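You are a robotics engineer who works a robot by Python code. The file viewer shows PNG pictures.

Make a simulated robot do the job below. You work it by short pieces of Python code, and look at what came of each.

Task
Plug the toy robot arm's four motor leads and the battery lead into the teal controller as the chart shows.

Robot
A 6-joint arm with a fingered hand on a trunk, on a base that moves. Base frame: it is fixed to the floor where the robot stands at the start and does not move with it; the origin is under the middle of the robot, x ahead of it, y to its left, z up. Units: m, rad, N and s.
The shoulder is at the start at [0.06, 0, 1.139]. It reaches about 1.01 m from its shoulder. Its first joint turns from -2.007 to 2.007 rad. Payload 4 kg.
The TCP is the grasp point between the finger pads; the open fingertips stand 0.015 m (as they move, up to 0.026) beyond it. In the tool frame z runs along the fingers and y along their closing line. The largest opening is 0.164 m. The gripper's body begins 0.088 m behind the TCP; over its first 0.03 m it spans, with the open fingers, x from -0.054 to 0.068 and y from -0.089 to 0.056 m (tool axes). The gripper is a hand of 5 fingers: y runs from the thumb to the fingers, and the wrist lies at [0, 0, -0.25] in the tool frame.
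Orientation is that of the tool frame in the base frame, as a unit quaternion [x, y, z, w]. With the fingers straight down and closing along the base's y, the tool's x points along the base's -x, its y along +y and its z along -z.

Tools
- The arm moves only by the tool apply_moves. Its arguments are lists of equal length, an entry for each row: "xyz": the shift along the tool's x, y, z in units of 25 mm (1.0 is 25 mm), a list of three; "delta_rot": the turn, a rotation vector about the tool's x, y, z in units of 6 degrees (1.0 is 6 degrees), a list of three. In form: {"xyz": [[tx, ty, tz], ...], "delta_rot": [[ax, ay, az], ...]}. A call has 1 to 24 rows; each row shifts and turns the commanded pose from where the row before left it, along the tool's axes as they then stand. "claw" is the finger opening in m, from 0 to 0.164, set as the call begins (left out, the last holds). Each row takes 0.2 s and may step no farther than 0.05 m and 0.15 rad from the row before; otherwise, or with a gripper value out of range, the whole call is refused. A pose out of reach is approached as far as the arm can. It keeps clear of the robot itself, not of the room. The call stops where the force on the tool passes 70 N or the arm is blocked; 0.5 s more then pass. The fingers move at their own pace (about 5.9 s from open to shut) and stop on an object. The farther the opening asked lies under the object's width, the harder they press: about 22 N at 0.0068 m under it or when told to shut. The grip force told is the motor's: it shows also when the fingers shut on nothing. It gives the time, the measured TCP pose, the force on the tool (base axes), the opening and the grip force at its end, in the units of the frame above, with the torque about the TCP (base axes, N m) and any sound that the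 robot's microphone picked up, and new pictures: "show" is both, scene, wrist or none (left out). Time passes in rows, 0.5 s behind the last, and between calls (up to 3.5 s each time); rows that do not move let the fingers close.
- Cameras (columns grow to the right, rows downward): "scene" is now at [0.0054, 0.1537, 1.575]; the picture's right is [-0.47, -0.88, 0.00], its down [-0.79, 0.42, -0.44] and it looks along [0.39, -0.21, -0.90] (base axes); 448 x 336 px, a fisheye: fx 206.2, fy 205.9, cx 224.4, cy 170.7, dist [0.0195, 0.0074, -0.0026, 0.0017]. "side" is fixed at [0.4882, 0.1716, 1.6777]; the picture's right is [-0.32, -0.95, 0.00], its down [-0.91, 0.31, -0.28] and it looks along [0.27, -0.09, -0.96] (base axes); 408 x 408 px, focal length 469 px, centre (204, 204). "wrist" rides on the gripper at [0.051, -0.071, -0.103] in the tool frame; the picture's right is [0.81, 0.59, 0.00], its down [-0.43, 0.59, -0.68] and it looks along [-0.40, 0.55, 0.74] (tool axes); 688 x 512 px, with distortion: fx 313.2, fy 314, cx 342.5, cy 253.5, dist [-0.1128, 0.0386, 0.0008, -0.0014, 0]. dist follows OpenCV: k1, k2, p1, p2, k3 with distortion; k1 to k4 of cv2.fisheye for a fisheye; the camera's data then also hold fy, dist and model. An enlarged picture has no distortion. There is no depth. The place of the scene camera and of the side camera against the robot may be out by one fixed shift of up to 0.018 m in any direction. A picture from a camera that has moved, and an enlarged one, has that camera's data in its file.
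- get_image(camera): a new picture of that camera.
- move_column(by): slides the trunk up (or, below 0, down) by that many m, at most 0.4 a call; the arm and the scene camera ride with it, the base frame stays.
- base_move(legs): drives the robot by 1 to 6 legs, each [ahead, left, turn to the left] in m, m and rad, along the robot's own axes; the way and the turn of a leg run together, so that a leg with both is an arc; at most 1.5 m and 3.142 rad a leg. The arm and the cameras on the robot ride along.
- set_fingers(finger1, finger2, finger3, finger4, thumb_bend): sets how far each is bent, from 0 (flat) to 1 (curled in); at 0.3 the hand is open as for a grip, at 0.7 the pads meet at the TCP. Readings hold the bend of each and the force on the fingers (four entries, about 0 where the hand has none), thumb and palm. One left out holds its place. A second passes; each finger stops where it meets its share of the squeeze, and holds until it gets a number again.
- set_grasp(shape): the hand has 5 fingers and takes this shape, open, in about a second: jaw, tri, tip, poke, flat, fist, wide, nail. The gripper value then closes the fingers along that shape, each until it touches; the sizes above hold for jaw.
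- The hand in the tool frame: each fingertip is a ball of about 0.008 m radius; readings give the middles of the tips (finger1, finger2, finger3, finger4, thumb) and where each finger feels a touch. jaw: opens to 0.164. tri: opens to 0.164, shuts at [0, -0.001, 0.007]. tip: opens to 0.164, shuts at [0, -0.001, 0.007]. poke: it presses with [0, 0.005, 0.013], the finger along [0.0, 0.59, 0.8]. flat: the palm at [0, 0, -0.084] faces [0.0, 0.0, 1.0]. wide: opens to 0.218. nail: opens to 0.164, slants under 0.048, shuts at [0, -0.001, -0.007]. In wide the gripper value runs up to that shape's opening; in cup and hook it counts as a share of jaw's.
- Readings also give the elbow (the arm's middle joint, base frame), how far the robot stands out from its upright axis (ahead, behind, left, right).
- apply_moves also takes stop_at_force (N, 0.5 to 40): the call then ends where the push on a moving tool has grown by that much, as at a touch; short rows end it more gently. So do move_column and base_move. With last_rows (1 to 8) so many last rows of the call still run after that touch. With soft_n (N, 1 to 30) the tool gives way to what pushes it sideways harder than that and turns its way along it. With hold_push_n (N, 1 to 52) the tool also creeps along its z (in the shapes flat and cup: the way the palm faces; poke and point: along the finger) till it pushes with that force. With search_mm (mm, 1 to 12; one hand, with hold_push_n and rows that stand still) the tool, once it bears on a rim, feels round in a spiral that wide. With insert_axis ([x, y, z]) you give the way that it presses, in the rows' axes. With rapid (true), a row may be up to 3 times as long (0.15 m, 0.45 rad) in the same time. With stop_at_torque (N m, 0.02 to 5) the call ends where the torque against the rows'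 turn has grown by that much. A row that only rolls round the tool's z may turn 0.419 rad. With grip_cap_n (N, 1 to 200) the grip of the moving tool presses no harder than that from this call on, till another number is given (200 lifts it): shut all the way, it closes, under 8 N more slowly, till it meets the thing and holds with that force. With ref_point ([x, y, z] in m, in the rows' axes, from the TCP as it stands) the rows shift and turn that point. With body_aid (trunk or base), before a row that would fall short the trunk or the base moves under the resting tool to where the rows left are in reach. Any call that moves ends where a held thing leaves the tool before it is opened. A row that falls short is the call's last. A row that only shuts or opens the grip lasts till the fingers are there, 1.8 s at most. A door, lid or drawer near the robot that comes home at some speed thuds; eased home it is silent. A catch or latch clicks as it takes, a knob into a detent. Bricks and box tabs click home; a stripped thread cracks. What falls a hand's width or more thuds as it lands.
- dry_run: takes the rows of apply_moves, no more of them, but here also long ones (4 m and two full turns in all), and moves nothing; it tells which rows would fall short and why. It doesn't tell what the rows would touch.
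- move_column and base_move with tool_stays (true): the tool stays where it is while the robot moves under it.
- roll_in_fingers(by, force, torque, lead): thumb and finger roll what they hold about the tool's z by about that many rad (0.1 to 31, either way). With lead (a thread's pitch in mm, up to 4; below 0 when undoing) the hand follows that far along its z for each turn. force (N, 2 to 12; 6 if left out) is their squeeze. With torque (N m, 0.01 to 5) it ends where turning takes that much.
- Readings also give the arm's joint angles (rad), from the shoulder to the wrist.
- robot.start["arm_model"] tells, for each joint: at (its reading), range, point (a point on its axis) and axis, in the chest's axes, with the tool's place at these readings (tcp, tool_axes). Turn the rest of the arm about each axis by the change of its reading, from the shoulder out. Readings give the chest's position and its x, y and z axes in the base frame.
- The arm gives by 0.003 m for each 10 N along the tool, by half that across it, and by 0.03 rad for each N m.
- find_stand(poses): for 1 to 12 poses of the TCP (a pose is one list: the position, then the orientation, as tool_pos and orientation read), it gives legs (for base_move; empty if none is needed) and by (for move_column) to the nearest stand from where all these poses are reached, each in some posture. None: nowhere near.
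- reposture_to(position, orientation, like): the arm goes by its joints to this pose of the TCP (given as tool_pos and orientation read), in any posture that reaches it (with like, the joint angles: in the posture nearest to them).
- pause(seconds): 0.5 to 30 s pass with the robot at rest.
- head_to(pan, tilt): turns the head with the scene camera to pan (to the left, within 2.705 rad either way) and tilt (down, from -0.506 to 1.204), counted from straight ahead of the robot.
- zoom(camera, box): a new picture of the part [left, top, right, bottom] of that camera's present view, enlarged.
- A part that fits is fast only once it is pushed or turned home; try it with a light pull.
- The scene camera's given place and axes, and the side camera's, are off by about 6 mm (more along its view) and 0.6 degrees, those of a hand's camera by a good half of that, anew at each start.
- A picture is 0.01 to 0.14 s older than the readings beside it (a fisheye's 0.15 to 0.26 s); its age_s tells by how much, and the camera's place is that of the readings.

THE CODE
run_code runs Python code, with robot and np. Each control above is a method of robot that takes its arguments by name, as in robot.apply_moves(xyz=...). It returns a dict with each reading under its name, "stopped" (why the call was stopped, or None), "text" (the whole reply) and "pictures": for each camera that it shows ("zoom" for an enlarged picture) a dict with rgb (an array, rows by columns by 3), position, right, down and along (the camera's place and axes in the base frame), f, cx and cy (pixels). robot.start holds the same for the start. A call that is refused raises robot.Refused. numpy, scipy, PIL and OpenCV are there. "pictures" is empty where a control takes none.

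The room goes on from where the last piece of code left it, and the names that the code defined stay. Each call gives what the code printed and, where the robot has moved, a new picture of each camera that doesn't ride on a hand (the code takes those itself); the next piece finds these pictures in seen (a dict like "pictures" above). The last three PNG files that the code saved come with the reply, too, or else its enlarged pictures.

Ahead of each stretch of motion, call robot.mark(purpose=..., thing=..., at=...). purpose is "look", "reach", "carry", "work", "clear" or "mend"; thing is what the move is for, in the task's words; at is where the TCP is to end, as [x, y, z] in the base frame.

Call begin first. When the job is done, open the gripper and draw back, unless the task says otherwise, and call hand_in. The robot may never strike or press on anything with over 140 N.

Request:
begin()

```text
The code runs in /workdir/runs/start0.
clock: 0.0
tool_pos: [0.4601, 0.184, 1.046]
orientation: [0.0, 1.0, -0.001, -0.001]
force: [0.1, 0.4, -0.1]
wrist_torque: [0.02, -0.01, 0.03]
gripper_width: 0.1639
gripper_force: 0.1
shape: jaw
bend: [0.3, 0.3, 0.3, 0.3, 0.3]
finger forces: [0.0, 0.1, 0.0, 0.0, 0.0, 0.0]
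fingertips: [[0.0843, -0.0283, 0.0058], [0.053, 0.073, 0.007], [-0.0531, 0.0729, 0.0072], [-0.0846, -0.0277, 0.0066], [0.0, -0.0896, 0.0066]]
joint angles: [-0.429, 0.117, 0.0, 2.032, 0.0, 0.993, -1.141]
elbow: [0.1299, 0.0327, 1.4826]
trunk travel left (down, up): [-0.667, 0.323]
robot x, y, heading: [-0.0003, -0.001, -0.004]
stands out: [0.557, 0.308, 0.308, 0.308]
chest position: [0.0009, 0.0016, 1.1376]
chest axes: [[1.0, 0.0, -0.0009], [0.0, 1.0, -0.0014], [0.0009, 0.0014, 1.0]]
head pan, tilt: [-0.487, 1.115]
at 0 s; pictures: scene, side
```

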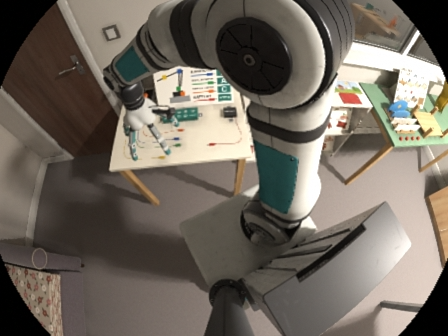

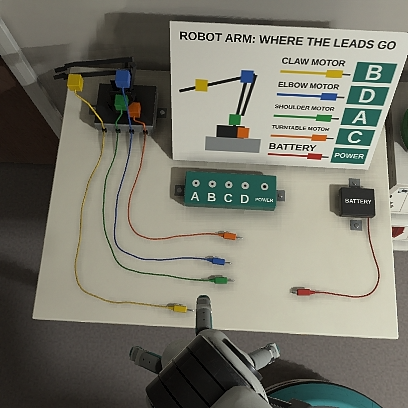

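```python
from PIL import Image
import json
print(robot.start.keys())
print(robot.start["arm_model"])
for k,v in robot.start['pictures'].items():
    print(k,{a:b for a,b in v.items() if a!='rgb'})
def save(p,name):
    Image.fromarray(p['rgb']).save(name)
z1=robot.zoom(camera='side',box=[160,10,408,190])['pictures']['zoom']
z2=robot.zoom(camera='side',box=[165,150,295,230])['pictures']['zoom']
z3=robot.zoom(camera='side',box=[150,215,260,325])['pictures']['zoom']
print({a:b for a,b in z3.items() if a!='rgb'}, z3['rgb'].shape)
save(z1,'z1.png');save(z2,'z2.png');save(z3,'z3.png')
```

```text
dict_keys(['stopped', 'text', 'clock', 'tool_pos', 'orientation', 'force', 'wrist_torque', 'gripper_width', 'gripper_force', 'shape', 'bend', 'finger forces', 'fingertips', 'joint angles', 'elbow', 'trunk travel left (down, up)', 'robot x, y, heading', 'stands out', 'chest position', 'chest axes', 'head pan, tilt', 'pictures', 'arm_model'])
{'at': [-0.43022, 0.11659, 0.0, 2.03121, 0.00035, 0.99362, -1.14092], 'range': [[-1.95477, 1.95477], [-0.31416, 2.70526], [0.0, 0.0], [0.03491, 2.56563], [-2.86234, 2.86234], [-1.41372, 1.41372], [-3.00197, 3.00197]], 'point': [[0.0591, -0.0014, -0.0996], [0.059, -0.0016, 0.0004], [0.0701, 0.0034, 0.1055], [0.1312, 0.0312, 0.3463], [0.2491, 0.0853, 0.3086], [0.4586, 0.1816, 0.1589], [0.4587, 0.1817, 0.0889]], 'axis': [[0.0009, 0.0014, -1.0], [-0.417, 0.9089, 0.0009], [0.0, 0.0, 0.0], [-0.417, 0.9089, 0.0009], [0.7622, 0.3503, -0.5444], [-0.4169, 0.909, 0.0012], [0.0009, 0.0017, -1.0]], 'slides': [False, False, False, False, False, False, False], 'tcp': [0.4588, 0.182, -0.0911], 'tool_axes': [[-1.0, -0.0001, -0.0009], [-0.0001, 1.0, 0.0017], [0.0009, 0.0017, -1.0]]}
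scene {'position': array([0.0054, 0.1537, 1.575 ]), 'right': array([-0.4679, -0.8838,  0.0016]), 'down': array([-0.7942,  0.4197, -0.4395]), 'along': array([ 0.3878, -0.207 , -0.8982]), 'f': 206.2, 'cx': 224.4, 'cy': 170.7, 'fy': 205.9, 'dist': array([ 0.0195,  0.0074, -0.0026,  0.0017]), 'model': 'fisheye', 'age_s': 0.209}
wrist {'position': array([0.4108, 0.1132, 1.1496]), 'right': array([-8.084e-01,  5.887e-01, -1.000e-04]), 'down': array([0.4337, 0.5955, 0.6763]), 'along': array([ 0.3982,  0.5467, -0.7366]), 'f': 313.2, 'cx': 342.5, 'cy': 253.5, 'fy': 314.0, 'dist': array([-0.1128,  0.0386,  0.0008, -0.0014,  0.    ]), 'model': 'radial', 'age_s': 0.05}
side {'position': array([0.4882, 0.1716, 1.6777]), 'right': array([-0.3241, -0.946 ,  0.    ]), 'down': array([-0.9079,  0.311 , -0.2811]), 'along': array([ 0.2659, -0.0911, -0.9597]), 'f': 468.6, 'cx': 204.0, 'cy': 204.0, 'age_s': 0.04}
{'position': array([0.4882, 0.1716, 1.6777]), 'right': array([-0.3241, -0.946 ,  0.    ]), 'down': array([-0.9079,  0.311 , -0.2811]), 'along': array([ 0.2659, -0.0911, -0.9597]), 'f': 1737.9, 'cx': 200.3, 'cy': -40.8, 'age_s': 0.04} (408, 408, 3)
at 0 s; pictures: z1.png, z2.png, z3.png
```

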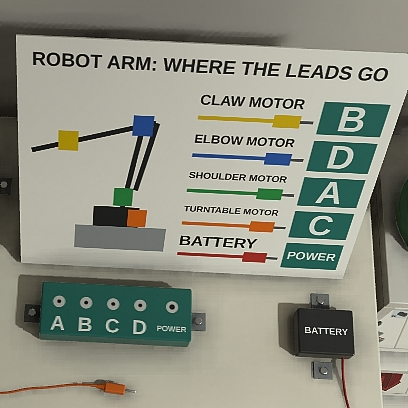

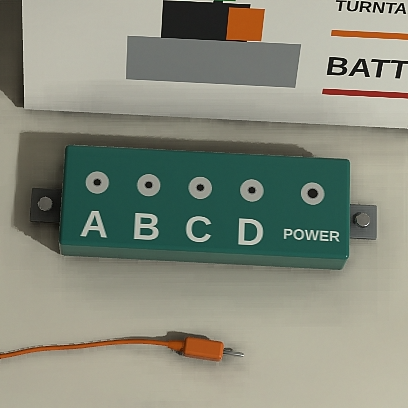

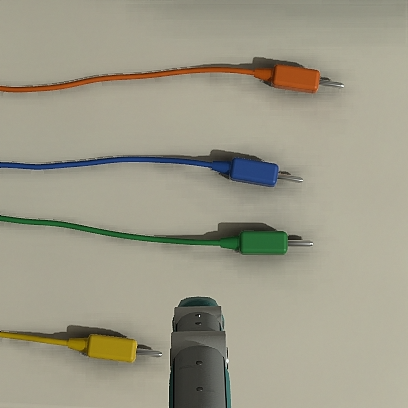

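```python
z1=robot.zoom(camera='side',box=[45,45,175,175])['pictures']['zoom']
w=robot.get_image(camera='wrist')['pictures']['wrist']
z3=robot.zoom(camera='scene',box=[100,50,270,190])['pictures']['zoom']
save(z1,'z1.png');save(w,'z2.png');save(z3,'z3.png')
```

```text
at 0 s; pictures: z1.png, z2.png, z3.png
```

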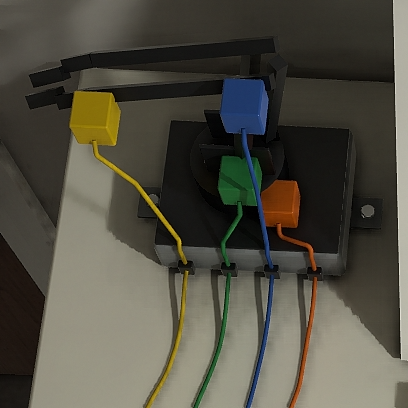

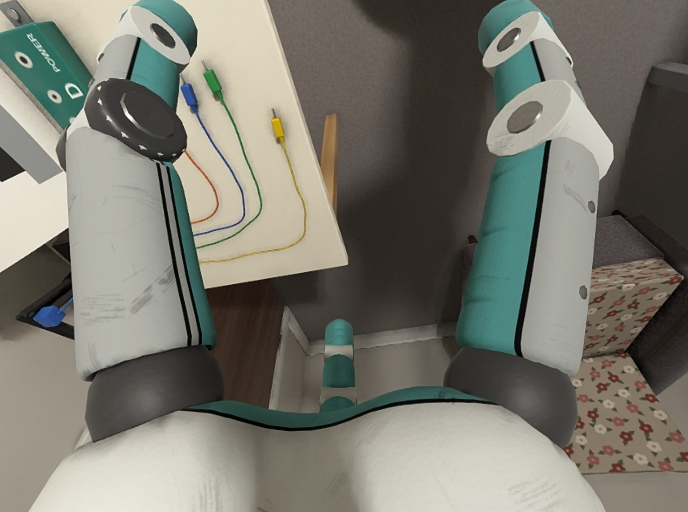

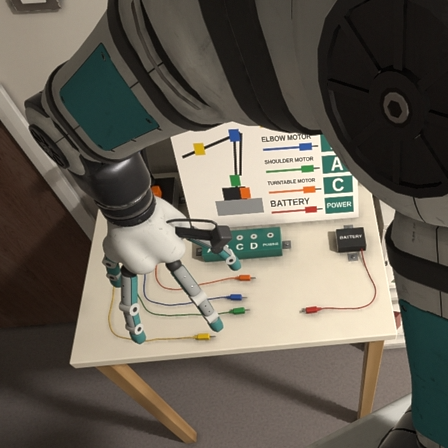

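```python
import cv2
from scipy.spatial.transform import Rotation as Rot
np.set_printoptions(precision=4,suppress=True,linewidth=150)
def ray(p,u,v):
    fx=p['f'];fy=p.get('fy',fx)
    K=np.array([[fx,0,p['cx']],[0,fy,p['cy']],[0,0,1]])
    pt=np.array([[[u,v]]],float)
    m=p.get('model')
    if m=='fisheye': x,y=cv2.fisheye.undistortPoints(pt,K,np.array(p['dist']))[0,0]
    elif m=='radial': x,y=cv2.undistortPoints(pt,K,np.array(p['dist']))[0,0]
    else: x,y=(u-p['cx'])/fx,(v-p['cy'])/fy
    d=np.array(p['along'])+x*np.array(p['right'])+y*np.array(p['down'])
    return np.array(p['position'],float),d/np.linalg.norm(d)
def proj(p,P):
    P=np.atleast_2d(np.array(P,float))-np.array(p['position'])
    c=np.stack([P@p['right'],P@p['down'],P@p['along']],1)
    fx=p['f'];fy=p.get('fy',fx)
    K=np.array([[fx,0,p['cx']],[0,fy,p['cy']],[0,0,1]])
    m=p.get('model')
    if m=='fisheye': return cv2.fisheye.projectPoints(c[None],np.zeros(3),np.zeros(3),K,np.array(p['dist']))[0][0]
    return cv2.projectPoints(c,np.zeros(3),np.zeros(3),K,np.array(p['dist']) if m=='radial' else np.zeros(5))[0][:,0]
def tri(rays):
    A=np.zeros((3,3));b=np.zeros(3)
    for o,d in rays:
        M=np.eye(3)-np.outer(d,d);A+=M;b+=M@o
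    P=np.linalg.solve(A,b)
    return P,[round(float(np.linalg.norm(np.cross(P-o,d))),4) for o,d in rays]
def onz(p,u,v,z):
    o,d=ray(p,u,v);return o+d*(z-o[2])/d[2]
def Z(cam,box): return robot.zoom(camera=cam,box=[int(b) for b in box])['pictures']['zoom']
def big(p,name,s=2):
    im=cv2.resize(p['rgb'],None,fx=s,fy=s,interpolation=cv2.INTER_CUBIC);Image.fromarray(im).save(name)
sideC=Z('side',[170,130,290,250]); sceneC=Z('scene',[166,90,214,138]); wristC=Z('wrist',[0,0,172,128])
big(sideC,'z1.png');big(sceneC,'z2.png');big(wristC,'z3.png')
for p in (sideC,sceneC,wristC): print(p['rgb'].shape,{a:b for a,b in p.items() if a!='rgb'})
```

```text
(408, 408, 3) {'position': array([0.4882, 0.1716, 1.6777]), 'right': array([-0.3241, -0.946 ,  0.    ]), 'down': array([-0.9079,  0.311 , -0.2811]), 'along': array([ 0.2659, -0.0911, -0.9597]), 'f': 1593.1, 'cx': 115.6, 'cy': 251.6, 'age_s': 0.04}
(448, 448, 3) {'position': array([0.0054, 0.1537, 1.575 ]), 'right': array([-0.4679, -0.8838,  0.0016]), 'down': array([-0.7942,  0.4197, -0.4395]), 'along': array([ 0.3878, -0.207 , -0.8982]), 'f': 1671.2, 'cx': 521.6, 'cy': 711.0, 'age_s': 0.209}
(510, 688, 3) {'position': array([0.4108, 0.1132, 1.1496]), 'right': array([-0.8084,  0.5887, -0.0001]), 'down': array([0.4337, 0.5955, 0.6763]), 'along': array([ 0.3982,  0.5467, -0.7366]), 'f': 1106.7, 'cx': 1315.1, 'cy': 973.7, 'age_s': 0.05}
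at 0 s; pictures: z1.png, z2.png, z3.png
```

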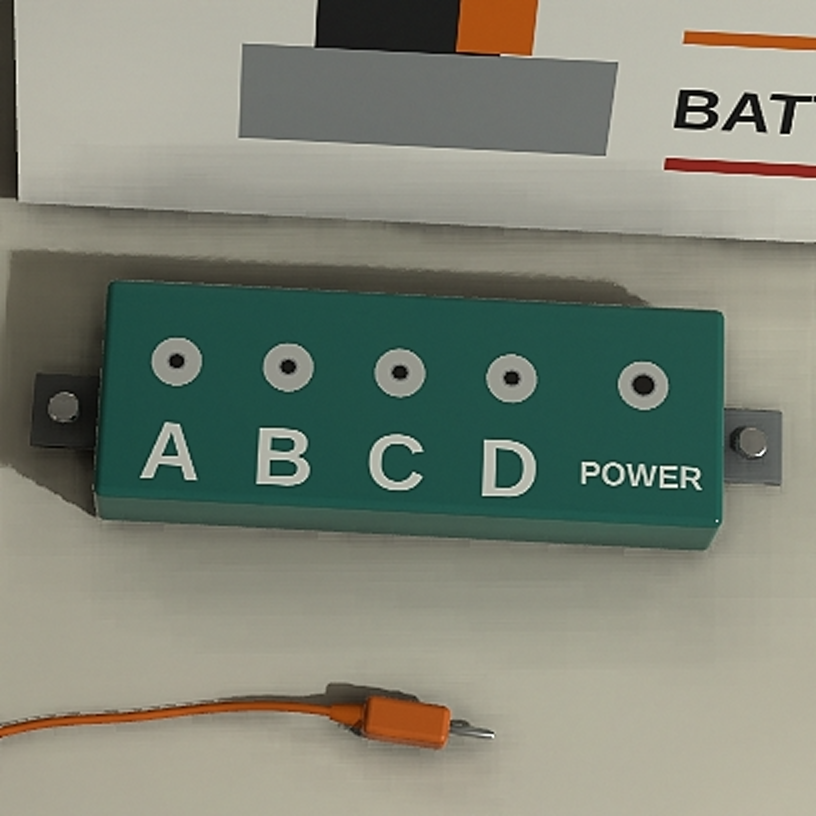

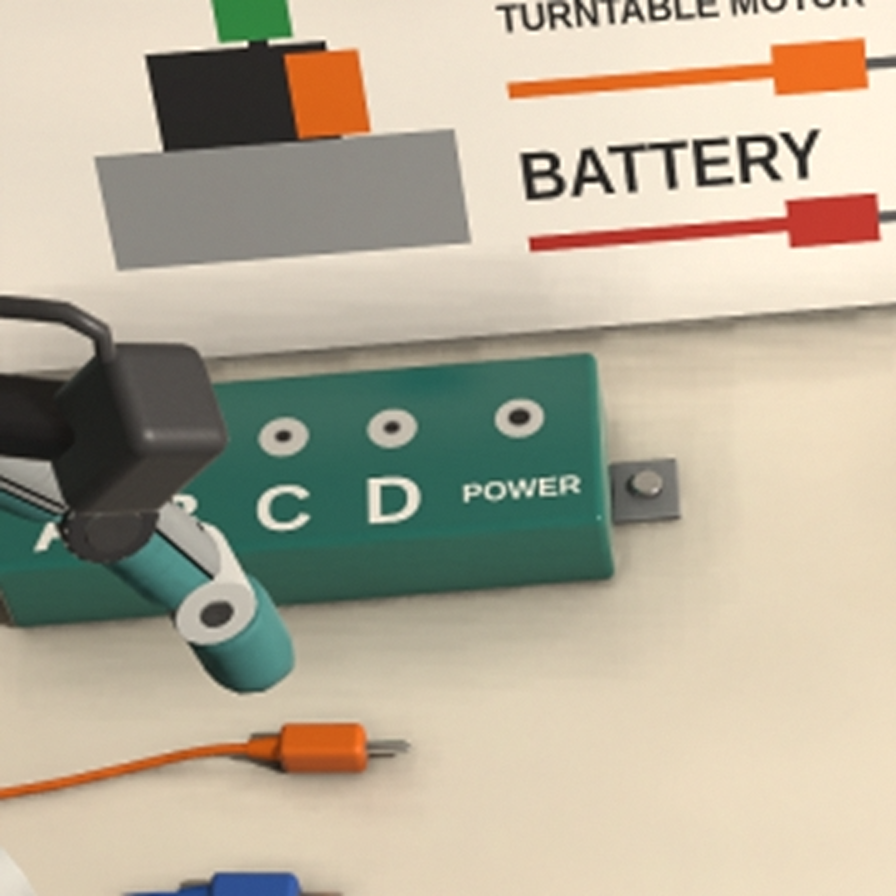

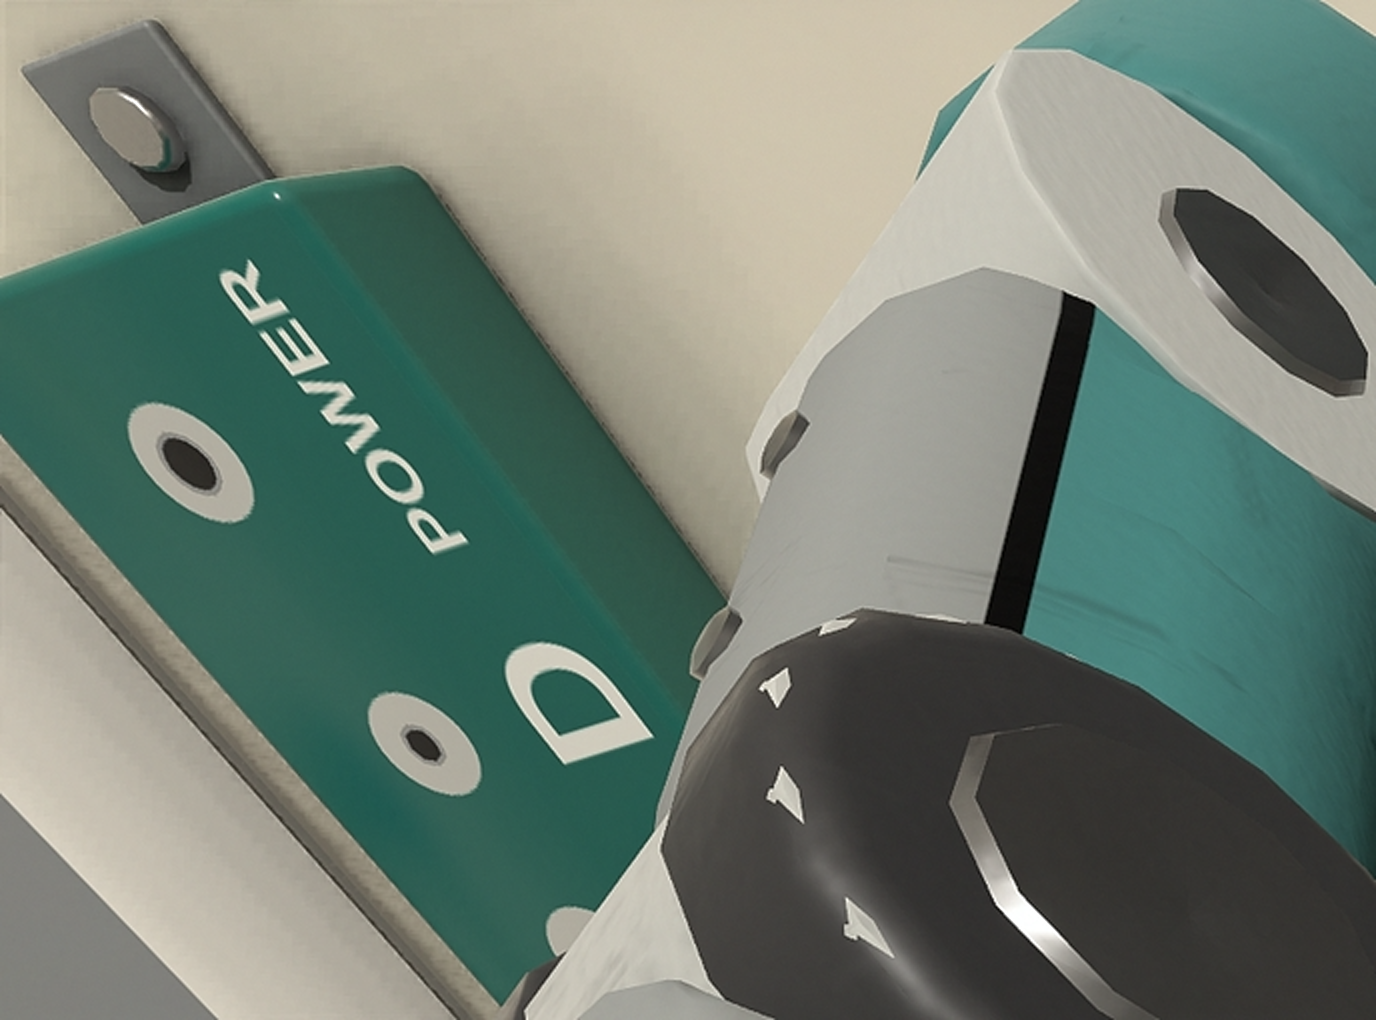

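```python
def R2(p,u,v,s=2): return ray(p,(u+0.5)/s-0.5,(v+0.5)/s-0.5)
obs={'D':[R2(sideC,511.5,378),R2(sceneC,392,427.5),R2(wristC,424,744)],
'P':[R2(sideC,643,385),R2(sceneC,519,417),R2(wristC,190,463)],
'bolt':[R2(sideC,753,440),R2(sceneC,648,481),R2(wristC,127,127)]}
for k,r in obs.items():
    print(k,'all',tri(r),'\n  side+scene',tri(r[:2]),'\n  side+wrist',tri([r[0],r[2]]),'\n  scene+wrist',tri(r[1:]))
sideP=Z('side',[150,220,250,320]); sceneP=Z('scene',[150,122,194,166]); wristP=Z('wrist',[160,40,320,160])
big(sideP,'z1.png');big(sceneP,'z2.png');big(wristP,'z3.png')
```

```text
D all (array([ 0.7488, -0.0107,  0.7709]), [0.0041, 0.0049, 0.0049]) 
  side+scene (array([ 0.7474, -0.0086,  0.7783]), [0.0033, 0.0033]) 
  side+wrist (array([ 0.7516, -0.0117,  0.7613]), [0.0032, 0.0032]) 
  scene+wrist (array([ 0.7316, -0.0077,  0.7898]), [0.0043, 0.0043])
P all (array([ 0.7339, -0.0467,  0.7714]), [0.0036, 0.0052, 0.0045]) 
  side+scene (array([ 0.7326, -0.0449,  0.7785]), [0.0035, 0.0035]) 
  side+wrist (array([ 0.7362, -0.0476,  0.7623]), [0.0025, 0.0025]) 
  scene+wrist (array([ 0.7302, -0.0472,  0.7756]), [0.0045, 0.0045])
bolt all (array([ 0.713 , -0.0777,  0.7473]), [0.0034, 0.0052, 0.0038]) 
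  side+scene (array([ 0.7121, -0.0764,  0.7534]), [0.0037, 0.0037]) 
  side+wrist (array([ 0.7148, -0.0783,  0.7391]), [0.002, 0.002]) 
  scene+wrist (array([ 0.7132, -0.0796,  0.747 ]), [0.0043, 0.0043])
at 0 s; pictures: z1.png, z2.png, z3.png
```

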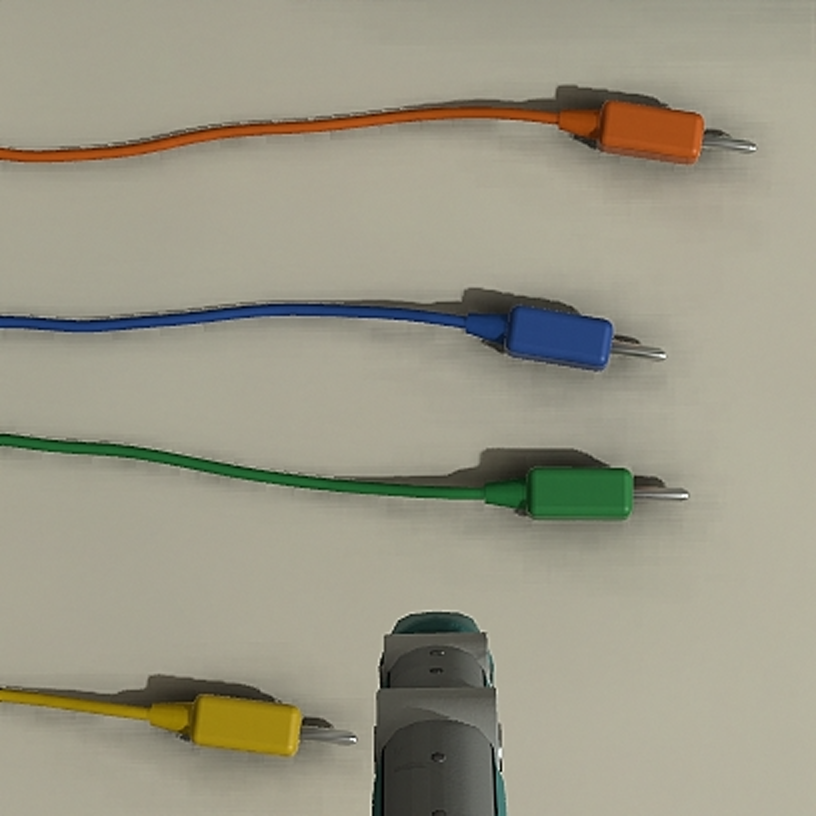

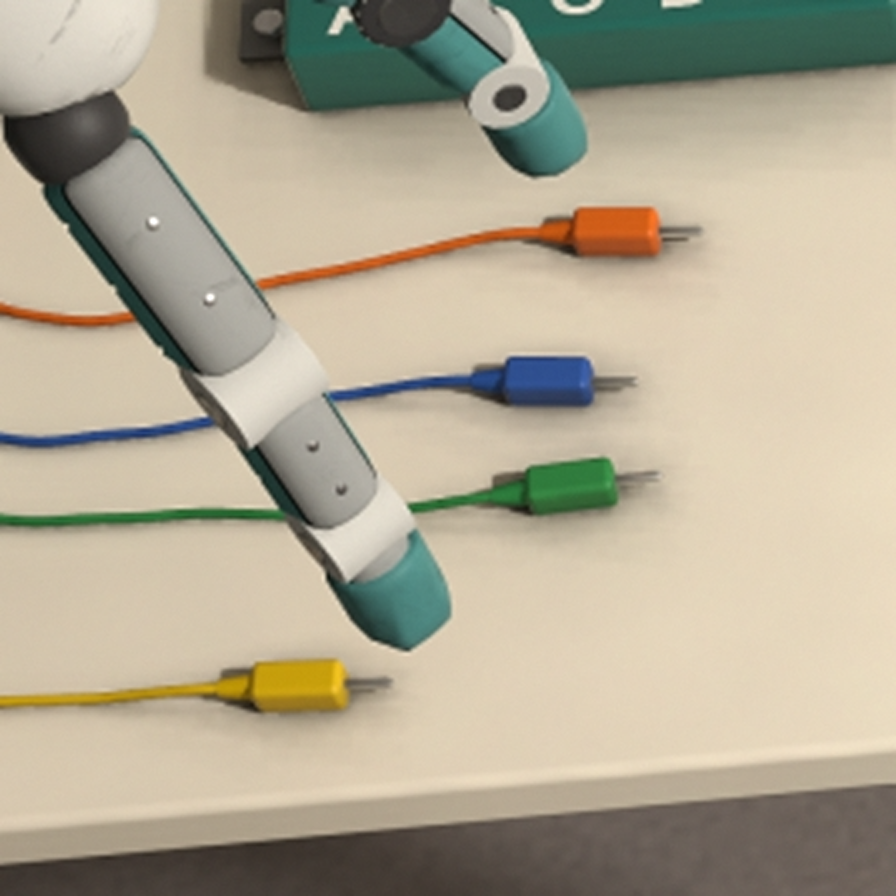

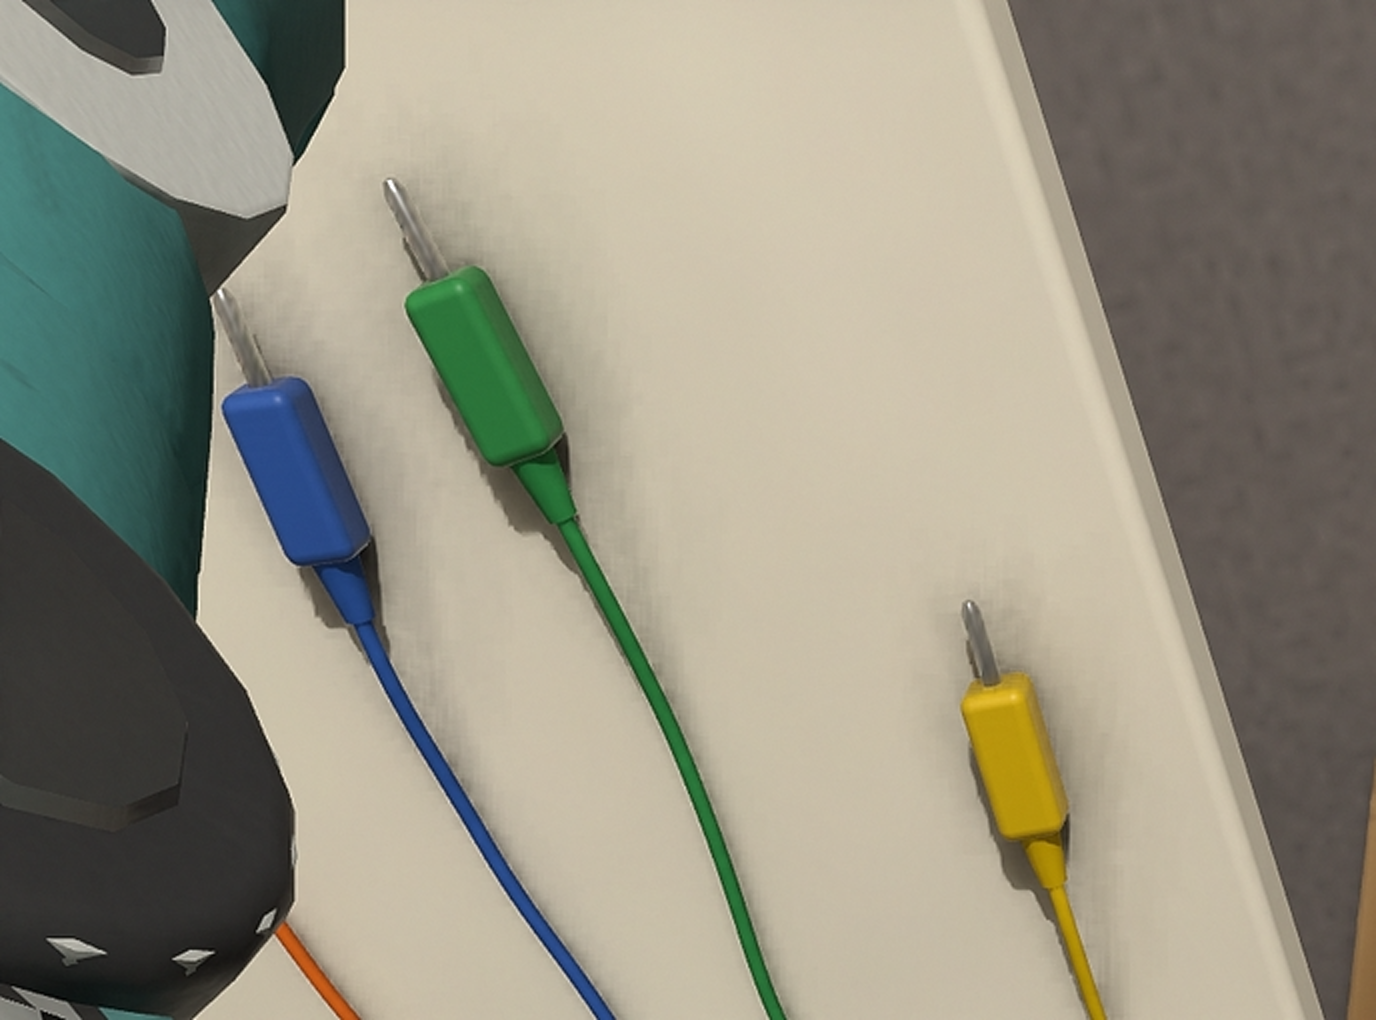

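```python
obs.update({'gtip':[R2(sideP,689,494),R2(sceneP,660,475),R2(wristP,389,179)],
'gtail':[R2(sideP,485,493),R2(sceneP,491,497),R2(wristP,566,520)],
'ytip':[R2(sideP,357,740),R2(sceneP,392,682),R2(wristP,968,601)],
'ytail':[R2(sideP,150,713),R2(sceneP,217,689),R2(wristP,1055,887)],
'btip':[R2(sideP,666,356),R2(sceneP,637,381),R2(wristP,221,290)],
'btail':[R2(sideP,467,322),R2(sceneP,472,381),R2(wristP,362,624)]})
for k,r in obs.items():
    print(k,'all',tri(r),' side+scene',tri(r[:2])[0])
sideR=Z('side',[275,262,335,322]); sceneB=Z('scene',[140,40,260,160]);
big(sideR,'z1.png');big(sceneB,'z2.png');
side0=robot.get_image(camera='side')['pictures']['side'];big(side0,'z3.png',3)
```

```text
D all (array([ 0.7488, -0.0107,  0.7709]), [0.0041, 0.0049, 0.0049])  side+scene [ 0.7474 -0.0086  0.7783]
P all (array([ 0.7339, -0.0467,  0.7714]), [0.0036, 0.0052, 0.0045])  side+scene [ 0.7326 -0.0449  0.7785]
bolt all (array([ 0.713 , -0.0777,  0.7473]), [0.0034, 0.0052, 0.0038])  side+scene [ 0.7121 -0.0764  0.7534]
gtip all (array([0.5774, 0.0743, 0.7526]), [0.0038, 0.0009, 0.003])  side+scene [0.5772 0.0757 0.752 ]
gtail all (array([0.5942, 0.1198, 0.7506]), [0.0046, 0.0001, 0.0047])  side+scene [0.5934 0.1221 0.7517]
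ytip all (array([0.551 , 0.1669, 0.7482]), [0.0057, 0.0008, 0.0065])  side+scene [0.5483 0.1698 0.7519]
ytail all (array([0.5741, 0.2114, 0.7439]), [0.0064, 0.0016, 0.0075])  side+scene [0.5703 0.2144 0.7506]
btip all (array([0.6101, 0.068 , 0.753 ]), [0.004, 0.0014, 0.0027])  side+scene [0.6103 0.0693 0.753 ]
btail all (array([0.6344, 0.1102, 0.7504]), [0.0047, 0.0008, 0.0043])  side+scene [0.634  0.1124 0.7519]
at 0 s; pictures: z1.png, z2.png, z3.png
```

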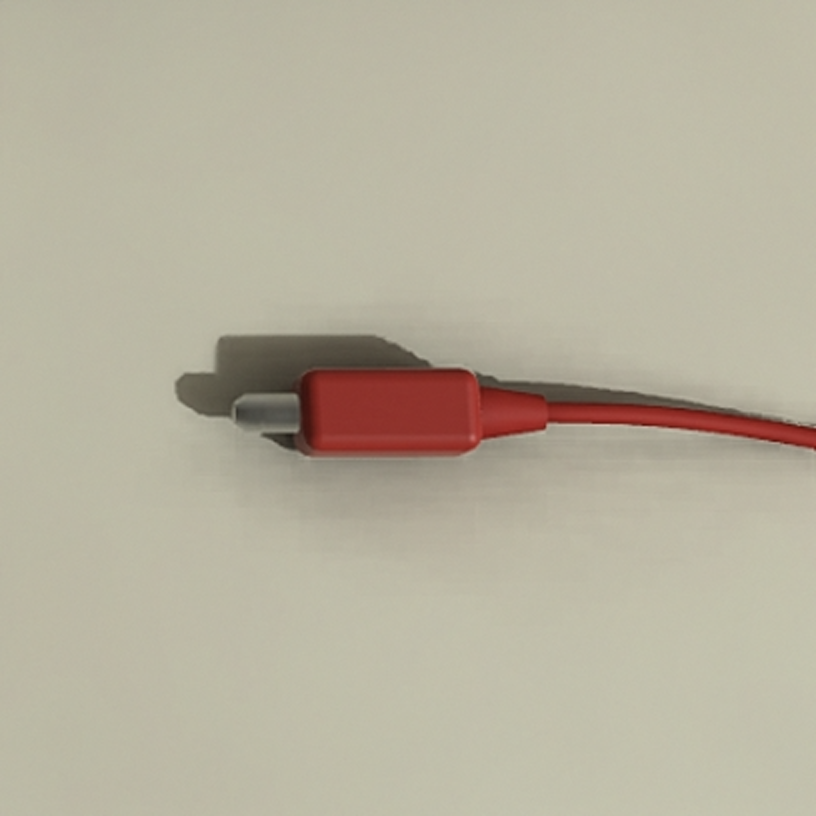

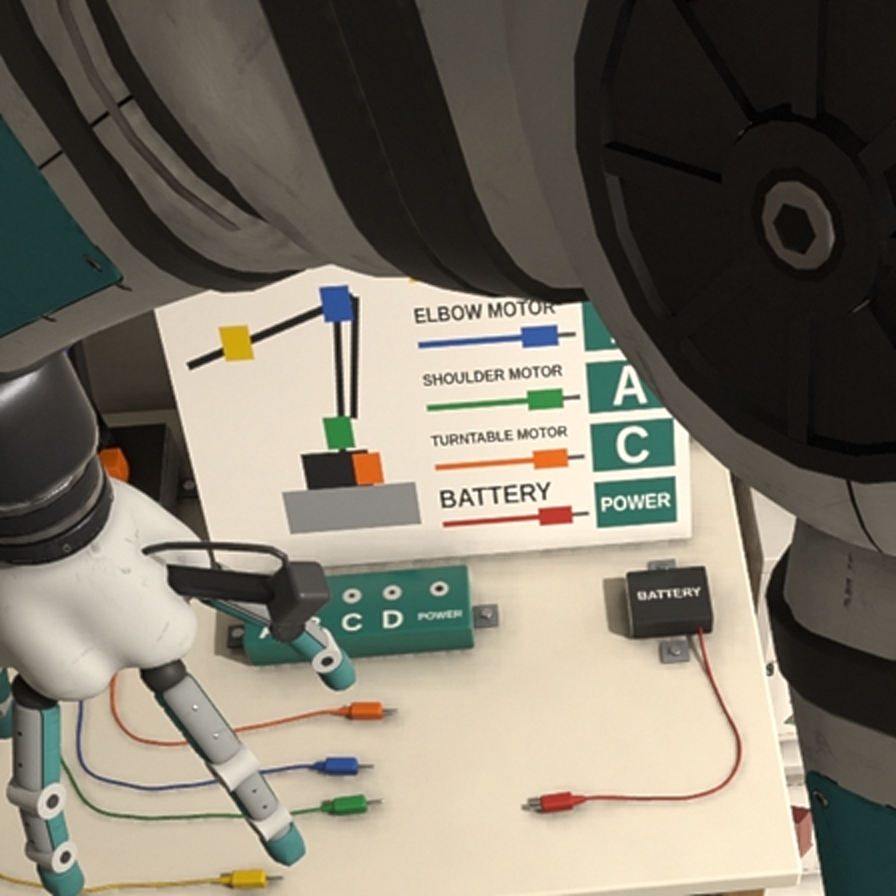

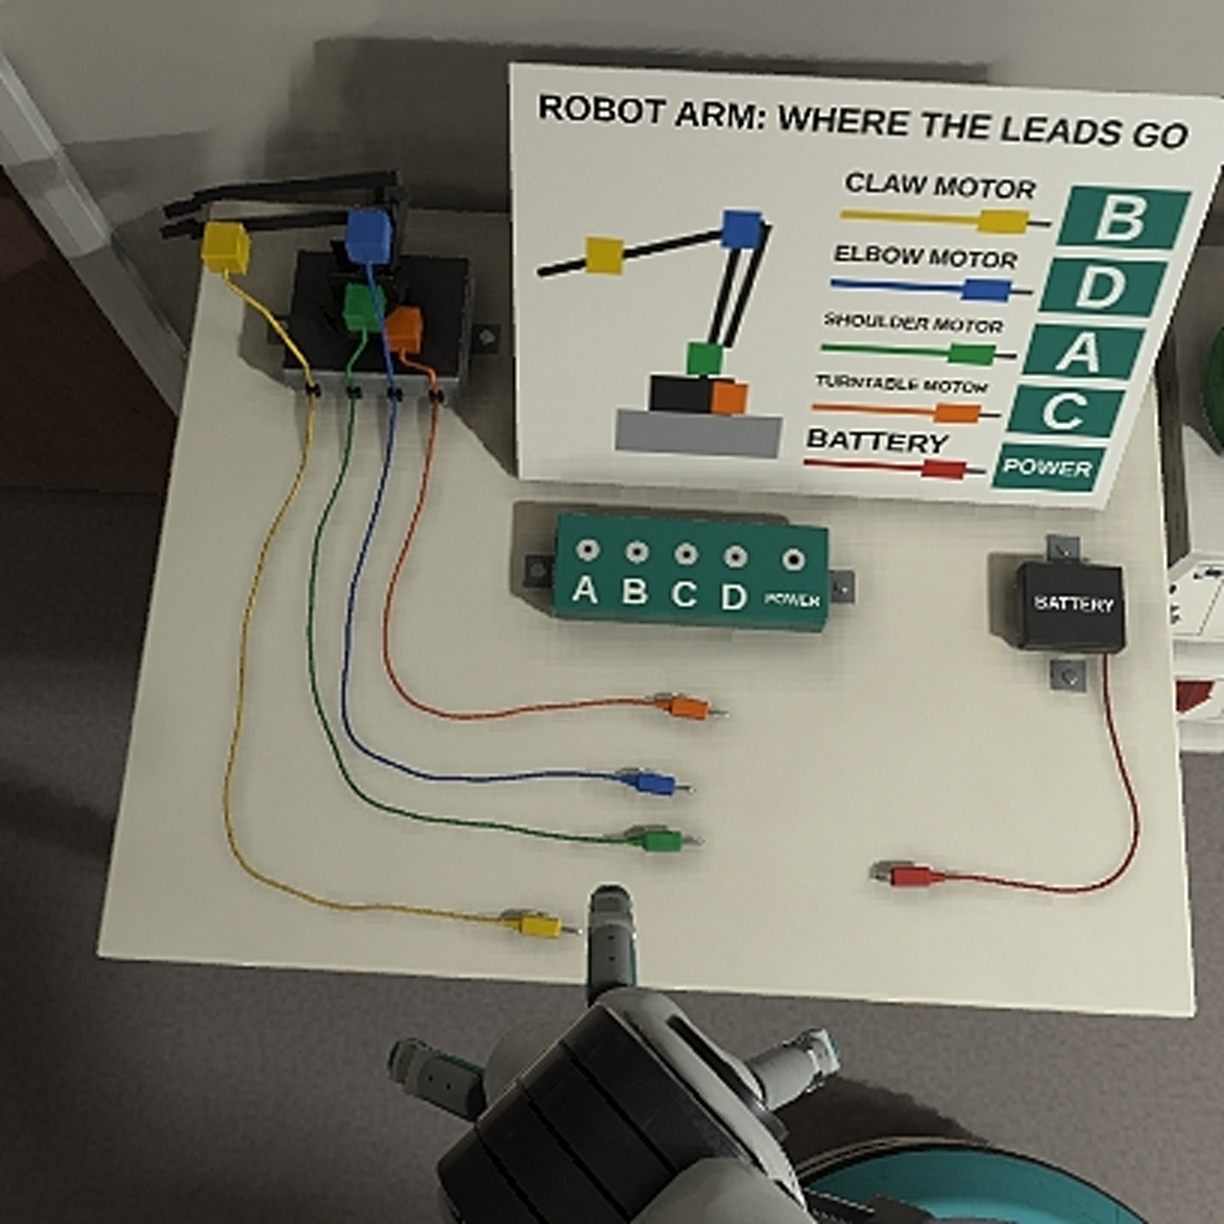

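```python
pts={'blue':((741,229),(337,303)),'yel':((604,255),(236,343)),'BR':((1104,508),(691,537)),'grayBL':((615,449),(290,533)),'redplug':((944,469),(555,516)),'blueplug':((986,290),(540,336)),'tableFR':((1195,1015),(799,878))}
C={}
for k,(a,b) in pts.items():
    C[k],e=tri([R2(side0,*a,3),R2(sceneB,*b)]);print(k,C[k],e)
P=np.array([C[k] for k in ['blue','yel','BR','grayBL','redplug','blueplug']]);c=P.mean(0);n=np.linalg.svd(P-c)[2][2];print('n',n)
def onplane(r,c,n): o,d=r;return o+d*((c-o)@n)/(d@n)
for k,a in {'TL':(510,63),'TR':(1224,97),'BL':(519,479),'BR':(1104,508)}.items(): print(k,onplane(R2(side0,*a,3),c,n))
def onZ(r,z): return onplane(r,np.array([0,0,z]),np.array([0,0,1.]))
for k,a in {'A':(176.5,361),'B':(288,367),'C':(399.5,372.5),'D':(511.5,378),'P':(643,385),'FL':(97,495),'FR':(722,528),'BL':(108,281),'BR':(724,312)}.items(): print(k,onZ(R2(sideC,*a),0.778))
for k,a in {'otip':(756,148),'ofront':(702,139),'oback':(601,125),'otail':(560,119),'btip':(666,356),'bfront':(611,346),'bback':(508,329),'gtip':(689,494),'gfront':(632,494),'gback':(527,493),'gs1':(580,467),'gs2':(580,519),'ytip':(357,740),'yfront':(300,733),'yback':(191,719)}.items(): print(k,onZ(R2(sideP,*a),0.752))
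for k,a in {'rtip':(231,413),'rfront':(300,413),'rback':(480,412),'rtail':(547,412),'s1':(400,368),'s2':(400,456),'p1':(270,393),'p2':(270,433)}.items(): print(k,onZ(R2(sideR,*a),0.752))
for k,a in {'tFL':(98,955),'tFR':(1195,1015),'tBL':(210,205),'yclip':(313,390),'gclip':(353,392),'bclip':(394,394),'oclip':(436,396),'batt':(1105,655)}.items(): print(k,onZ(R2(side0,*a,3),0.746))
```

```text
blue [ 0.8989 -0.0543  0.9298] [0.0036, 0.0036]
yel [0.9201 0.0267 0.9097] [0.0028, 0.0028]
BR [ 0.7054 -0.2714  0.7535] [0.0047, 0.0047]
grayBL [0.8477 0.0436 0.7808] [0.0034, 0.0034]
redplug [ 0.7616 -0.1669  0.7776] [0.004, 0.004]
blueplug [ 0.8263 -0.1927  0.8998] [0.0045, 0.0045]
tableFR [ 0.372  -0.1871  0.7338] [0.0012, 0.0012]
n [ 0.8081 -0.3225 -0.4928]
TL [0.9942 0.059  1.0109]
TR [ 0.846  -0.3096  1.0091]
BL [0.8591 0.1146 0.7529]
BR [ 0.7058 -0.2672  0.7515]
A [0.7848 0.0874 0.778 ]
B [0.7722 0.0566 0.778 ]
C [0.7598 0.0257 0.778 ]
D [ 0.7474 -0.0052  0.778 ]
P [ 0.7326 -0.0415  0.778 ]
FL [0.7529 0.1229 0.778 ]
FR [ 0.6838 -0.0476  0.778 ]
BL [0.8155 0.0988 0.778 ]
BR [ 0.7463 -0.0727  0.778 ]
otip [0.6518 0.0333 0.752 ]
ofront [0.6582 0.0452 0.752 ]
oback [0.6696 0.0676 0.752 ]
otail [0.6744 0.0767 0.752 ]
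btip [0.6104 0.0719 0.752 ]
bfront [0.617  0.0837 0.752 ]
bback [0.6291 0.1061 0.752 ]
gtip [0.5772 0.078  0.752 ]
gfront [0.5817 0.091  0.752 ]
gback [0.5901 0.1148 0.752 ]
gs1 [0.5918 0.1007 0.752 ]
gs2 [0.5801 0.1048 0.752 ]
ytip [0.5483 0.172  0.752 ]
yfront [0.5542 0.1843 0.752 ]
yback [0.5656 0.2077 0.752 ]
rtip [ 0.5192 -0.0204  0.752 ]
rfront [ 0.516  -0.0298  0.752 ]
rback [ 0.5078 -0.0542  0.752 ]
rtail [ 0.5046 -0.0633  0.752 ]
s1 [ 0.5173 -0.0458  0.752 ]
s2 [ 0.5057 -0.041   0.752 ]
p1 [ 0.52   -0.0268  0.752 ]
p2 [ 0.5148 -0.0246  0.752 ]
tFL [0.6366 0.4717 0.746 ]
tFR [ 0.3736 -0.1812  0.746 ]
tBL [1.1485 0.2669 0.746 ]
yclip [0.976  0.2342 0.746 ]
gclip [0.9651 0.2072 0.746 ]
bclip [0.9539 0.1796 0.746 ]
oclip [0.9426 0.1513 0.746 ]
batt [ 0.6088 -0.2258  0.746 ]
at 0 s; pictures: none, as the robot has not moved
```

```python
from scipy.optimize import least_squares
AM=robot.start['arm_model']
JI=[0,1,3,4,5,6]
q0=np.array(AM['at'])[JI];JR=np.array(AM['range'])[JI];JP=np.array(AM['point'])[JI];JA=np.array(AM['axis'])[JI]
JA/=np.linalg.norm(JA,axis=1)[:,None]
T0=np.array(AM['tcp']);R0=np.array(AM['tool_axes']).T
def fk(q,full=False):
    R=np.eye(3);t=np.zeros(3);pts=[]
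    for i in range(6):
        pts.append(R@JP[i]+t)
        Ri=cv2.Rodrigues(JA[i]*(q[i]-q0[i]))[0]
        t=t+R@(JP[i]-Ri@JP[i]);R=R@Ri
    if full: return R@T0+t,R@R0,np.array(pts)
    return R@T0+t,R@R0
def ik(P,R,chest,head,qi=None):
    Rc=Rot.from_euler('z',head).as_matrix();Pc=Rc.T@(P-chest);Rt=Rc.T@R
    def res(q):
        p,r=fk(q);return np.r_[p-Pc,0.3*cv2.Rodrigues(r@Rt.T)[0].ravel()]
    s=least_squares(res,np.clip(q0 if qi is None else qi,JR[:,0]+1e-3,JR[:,1]-1e-3),bounds=(JR[:,0],JR[:,1]),max_nfev=60)
    return s.x,np.linalg.norm(s.fun)
U=np.array([0,0,1.]);HD=np.radians(-22.0);F=np.array([np.cos(HD),np.sin(HD),0]);L=np.cross(U,F)
def unit(v): v=np.array(v,float);return v/np.linalg.norm(v)
TH=np.radians(57)
def Rgrip(p,u,th=None):
    th=TH if th is None else th
    z=np.sin(th)*p-np.cos(th)*u;y=-np.cos(th)*p-np.sin(th)*u
    return np.stack([np.cross(y,z),y,z],1)
PIN=np.array([0,0.0193,0.012])
plugs={'g':([0.5772,0.076],[0.5901,0.1128]),'y':([0.5483,0.170],[0.5656,0.2057]),'o':([0.6518,0.0313],[0.6696,0.0656]),'b':([0.6104,0.0699],[0.6291,0.1041]),'r':([0.5192,-0.0224],[0.5078,-0.0562])}
socks={'g':[0.7848,0.084],'y':[0.7722,0.0532],'o':[0.7598,0.0223],'b':[0.7474,-0.0086],'r':[0.7326,-0.0449]}
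poses={}
for k,(t,b) in plugs.items():
    t=np.r_[t,0.753];b=np.r_[b,0.753];p=unit(t-b);R=Rgrip(p,U);poses[k+'pick']=(b+0.006*p-R@PIN,R)
    R=Rgrip(-U,-L if k!='r' else unit(-F-0.3*L));poses[k+'ins']=(np.r_[socks[k],0.797]-R@PIN,R)
import time;t0=time.time()
out=[]
for bl in (0.15,0.25,0.35):
  for bf in (0.0,0.06):
    for cz in (1.14,1.24,1.34):
        ch=bf*F+bl*L+cz*U;m=[]
        for k,(P,R) in poses.items():
            q,e=ik(P,R,ch,HD)
            if e>1e-3:
                for s in ([0,1,1,1.5,1,1],[0,1,1,-1.5,1,1],[0,1,1,1.5,-1,-1],[0,1,1,-1.5,-1,-1]):
                    q,e=ik(P,R,ch,HD,np.array(s,float))
                    if e<1e-3:break
            m.append(round(float(np.minimum(q-JR[:,0],JR[:,1]-q)[[1,2,4]].min()),2) if e<1e-3 else -1)
        print(bl,bf,cz,m)
print(time.time()-t0)
print(robot.find_stand(poses=[list(map(float,np.r_[P,Rot.from_matrix(R).as_quat()])) for P,R in poses.values()])['text'])
```

```text
0.15 0.0 1.14 [0.05, 0.54, -1, 0.52, -1, 0.49, -1, 0.47, 0.24, 0.66]
0.15 0.0 1.24 [0.08, 0.59, -1, 0.57, -1, 0.55, -1, 0.52, 0.28, 0.79]
0.15 0.0 1.34 [0.05, 0.59, -1, 0.57, -1, 0.55, -1, 0.52, 0.28, 0.99]
0.15 0.06 1.14 [0.11, 0.64, -1, 0.62, -1, 0.59, -1, 0.57, 0.3, 0.47]
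0.15 0.06 1.24 [0.15, 0.7, 0.01, 0.68, -1, 0.66, 0.0, 0.63, 0.35, 0.6]
0.15 0.06 1.34 [0.14, 0.72, -1, 0.7, -1, 0.68, -1, 0.66, 0.35, 0.8]
0.25 0.0 1.14 [0.2, 0.47, 0.09, 0.44, 0.03, 0.41, 0.06, 0.37, 0.11, 0.67]
0.25 0.0 1.24 [0.23, 0.52, 0.13, 0.49, 0.05, 0.46, 0.09, 0.42, 0.15, 0.8]
0.25 0.0 1.34 [0.23, 0.52, 0.12, 0.49, -1, 0.46, 0.05, 0.41, 0.14, 1.0]
0.25 0.06 1.14 [0.25, 0.57, 0.15, 0.54, 0.11, 0.51, 0.13, 0.47, 0.18, 0.48]
0.25 0.06 1.24 [0.3, 0.63, 0.21, 0.6, 0.14, 0.57, 0.17, 0.54, 0.23, 0.61]
0.25 0.06 1.34 [0.3, 0.66, 0.21, 0.63, 0.12, 0.6, 0.16, 0.57, 0.23, 0.81]
0.35 0.0 1.14 [0.3, 0.37, 0.23, 0.33, 0.16, 0.29, 0.18, 0.24, -1, 0.75]
0.35 0.0 1.24 [0.34, 0.42, 0.28, 0.38, 0.18, 0.34, 0.21, 0.28, -1, 0.88]
0.35 0.0 1.34 [0.34, 0.41, 0.28, 0.36, 0.15, 0.3, 0.2, 0.21, -1, 1.05]
0.35 0.06 1.14 [0.35, 0.47, 0.29, 0.44, 0.22, 0.4, 0.25, 0.35, 0.02, 0.56]
0.35 0.06 1.24 [0.39, 0.54, 0.35, 0.51, 0.26, 0.47, 0.29, 0.42, 0.06, 0.69]
0.35 0.06 1.34 [0.39, 0.57, 0.36, 0.53, 0.25, 0.48, 0.29, 0.43, 0.03, 0.88]
1.7674381732940674
legs: [[0.15, 0.075, 0.0]]
by: 0.0
at 0 s; pictures: scene, side
```

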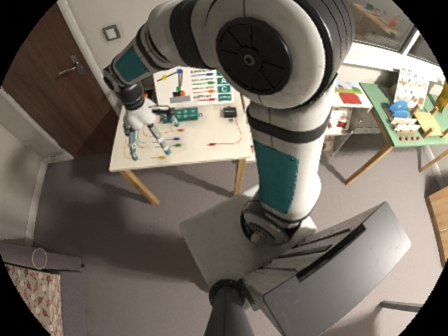

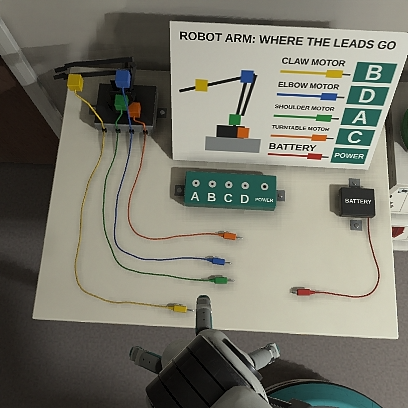

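```python
sc=seen['scene']
for z in (0.9,0.97):
    print([onz(sc,u,v,z)[:2] for u,v in [(180,226),(186,221),(258,186),(315,220),(208,280)]])
for hd,bf,bl in ((0,0.07,0.25),(HD,0.07,0.27)):
    ch=bf*F+bl*L+1.14*U;print(ch)
    for k,(P,R) in poses.items():
        q,e=ik(P,R,ch,hd);print(k,q.round(2),round(e,4))
# plug size from the wrist enlargement: box fit
def boxpts(c,yaw,Lb,W,H,rr=0.0015):
    p=np.array([np.cos(yaw),np.sin(yaw),0]);s=np.cross(U,p)
    sph=np.array([[np.cos(a)*np.cos(b),np.sin(a)*np.cos(b),np.sin(b)] for a in np.linspace(0,2*np.pi,16,endpoint=False) for b in np.linspace(-1.57,1.57,9)])*rr
    return np.concatenate([c+i*(Lb/2-rr)*p+j*(W/2-rr)*s+k*(H/2-rr)*U+sph for i in(-1,1) for j in(-1,1) for k in(-1,1)])
gz=Z('wrist',[190,55,240,110]);big(gz,'z1.png',1);print(gz['rgb'].shape)
gs=Z('side',[195,255,245,305]);big(gs,'z2.png',2)
```

```text
[array([0.1845, 0.2249]), array([0.1911, 0.1994]), array([ 0.1875, -0.079 ]), array([-0.0226, -0.193 ]), array([-0.0151,  0.2212])]
[array([0.1659, 0.2176]), array([0.1719, 0.1946]), array([ 0.1686, -0.0549]), array([-0.0197, -0.157 ]), array([-0.013 ,  0.2142])]
[0.1586 0.2056 1.14  ]
gpick [-0.22  1.01  1.9  -0.9   1.13 -0.22] 0.0
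gins [ 0.48  0.95  1.58  0.8   0.86 -2.28] 0.0
ypick [-0.4   1.03  1.83 -0.63  1.22 -0.2 ] 0.0
yins [ 0.54  0.96  1.56  0.76  0.89 -2.3 ] 0.0
opick [-0.08  1.12  1.56 -0.84  1.27 -0.4 ] 0.0
oins [ 0.6   0.97  1.54  0.73  0.92 -2.32] 0.0
bpick [-0.15  1.08  1.68 -0.78  1.25 -0.31] 0.0
bins [ 0.65  0.98  1.5   0.7   0.95 -2.34] 0.0
rpick [ 1.11  1.07  1.72 -2.47 -1.26 -2.88] 0.0
rins [ 0.58  0.73  2.1  -0.92 -0.33  0.47] 0.0
[0.166  0.2241 1.14  ]
gpick [-0.62  1.01  1.9  -0.9   1.13 -0.21] 0.0
gins [ 0.1   0.94  1.6   0.8   0.85 -2.29] 0.0
ypick [-0.79  1.03  1.83 -0.62  1.22 -0.2 ] 0.0
yins [ 0.16  0.95  1.58  0.77  0.88 -2.31] 0.0
opick [-0.47  1.12  1.57 -0.84  1.27 -0.39] 0.0
oins [ 0.21  0.96  1.55  0.74  0.91 -2.33] 0.0
bpick [-0.54  1.08  1.69 -0.77  1.25 -0.31] 0.0
bins [ 0.27  0.98  1.52  0.7   0.95 -2.35] 0.0
rpick [0.73 1.06 1.73 0.67 1.26 0.26] 0.0
rins [ 0.19  0.72  2.11 -0.89 -0.33  0.45] 0.0
(510, 688, 3)
at 0 s; pictures: z1.png, z2.png
```

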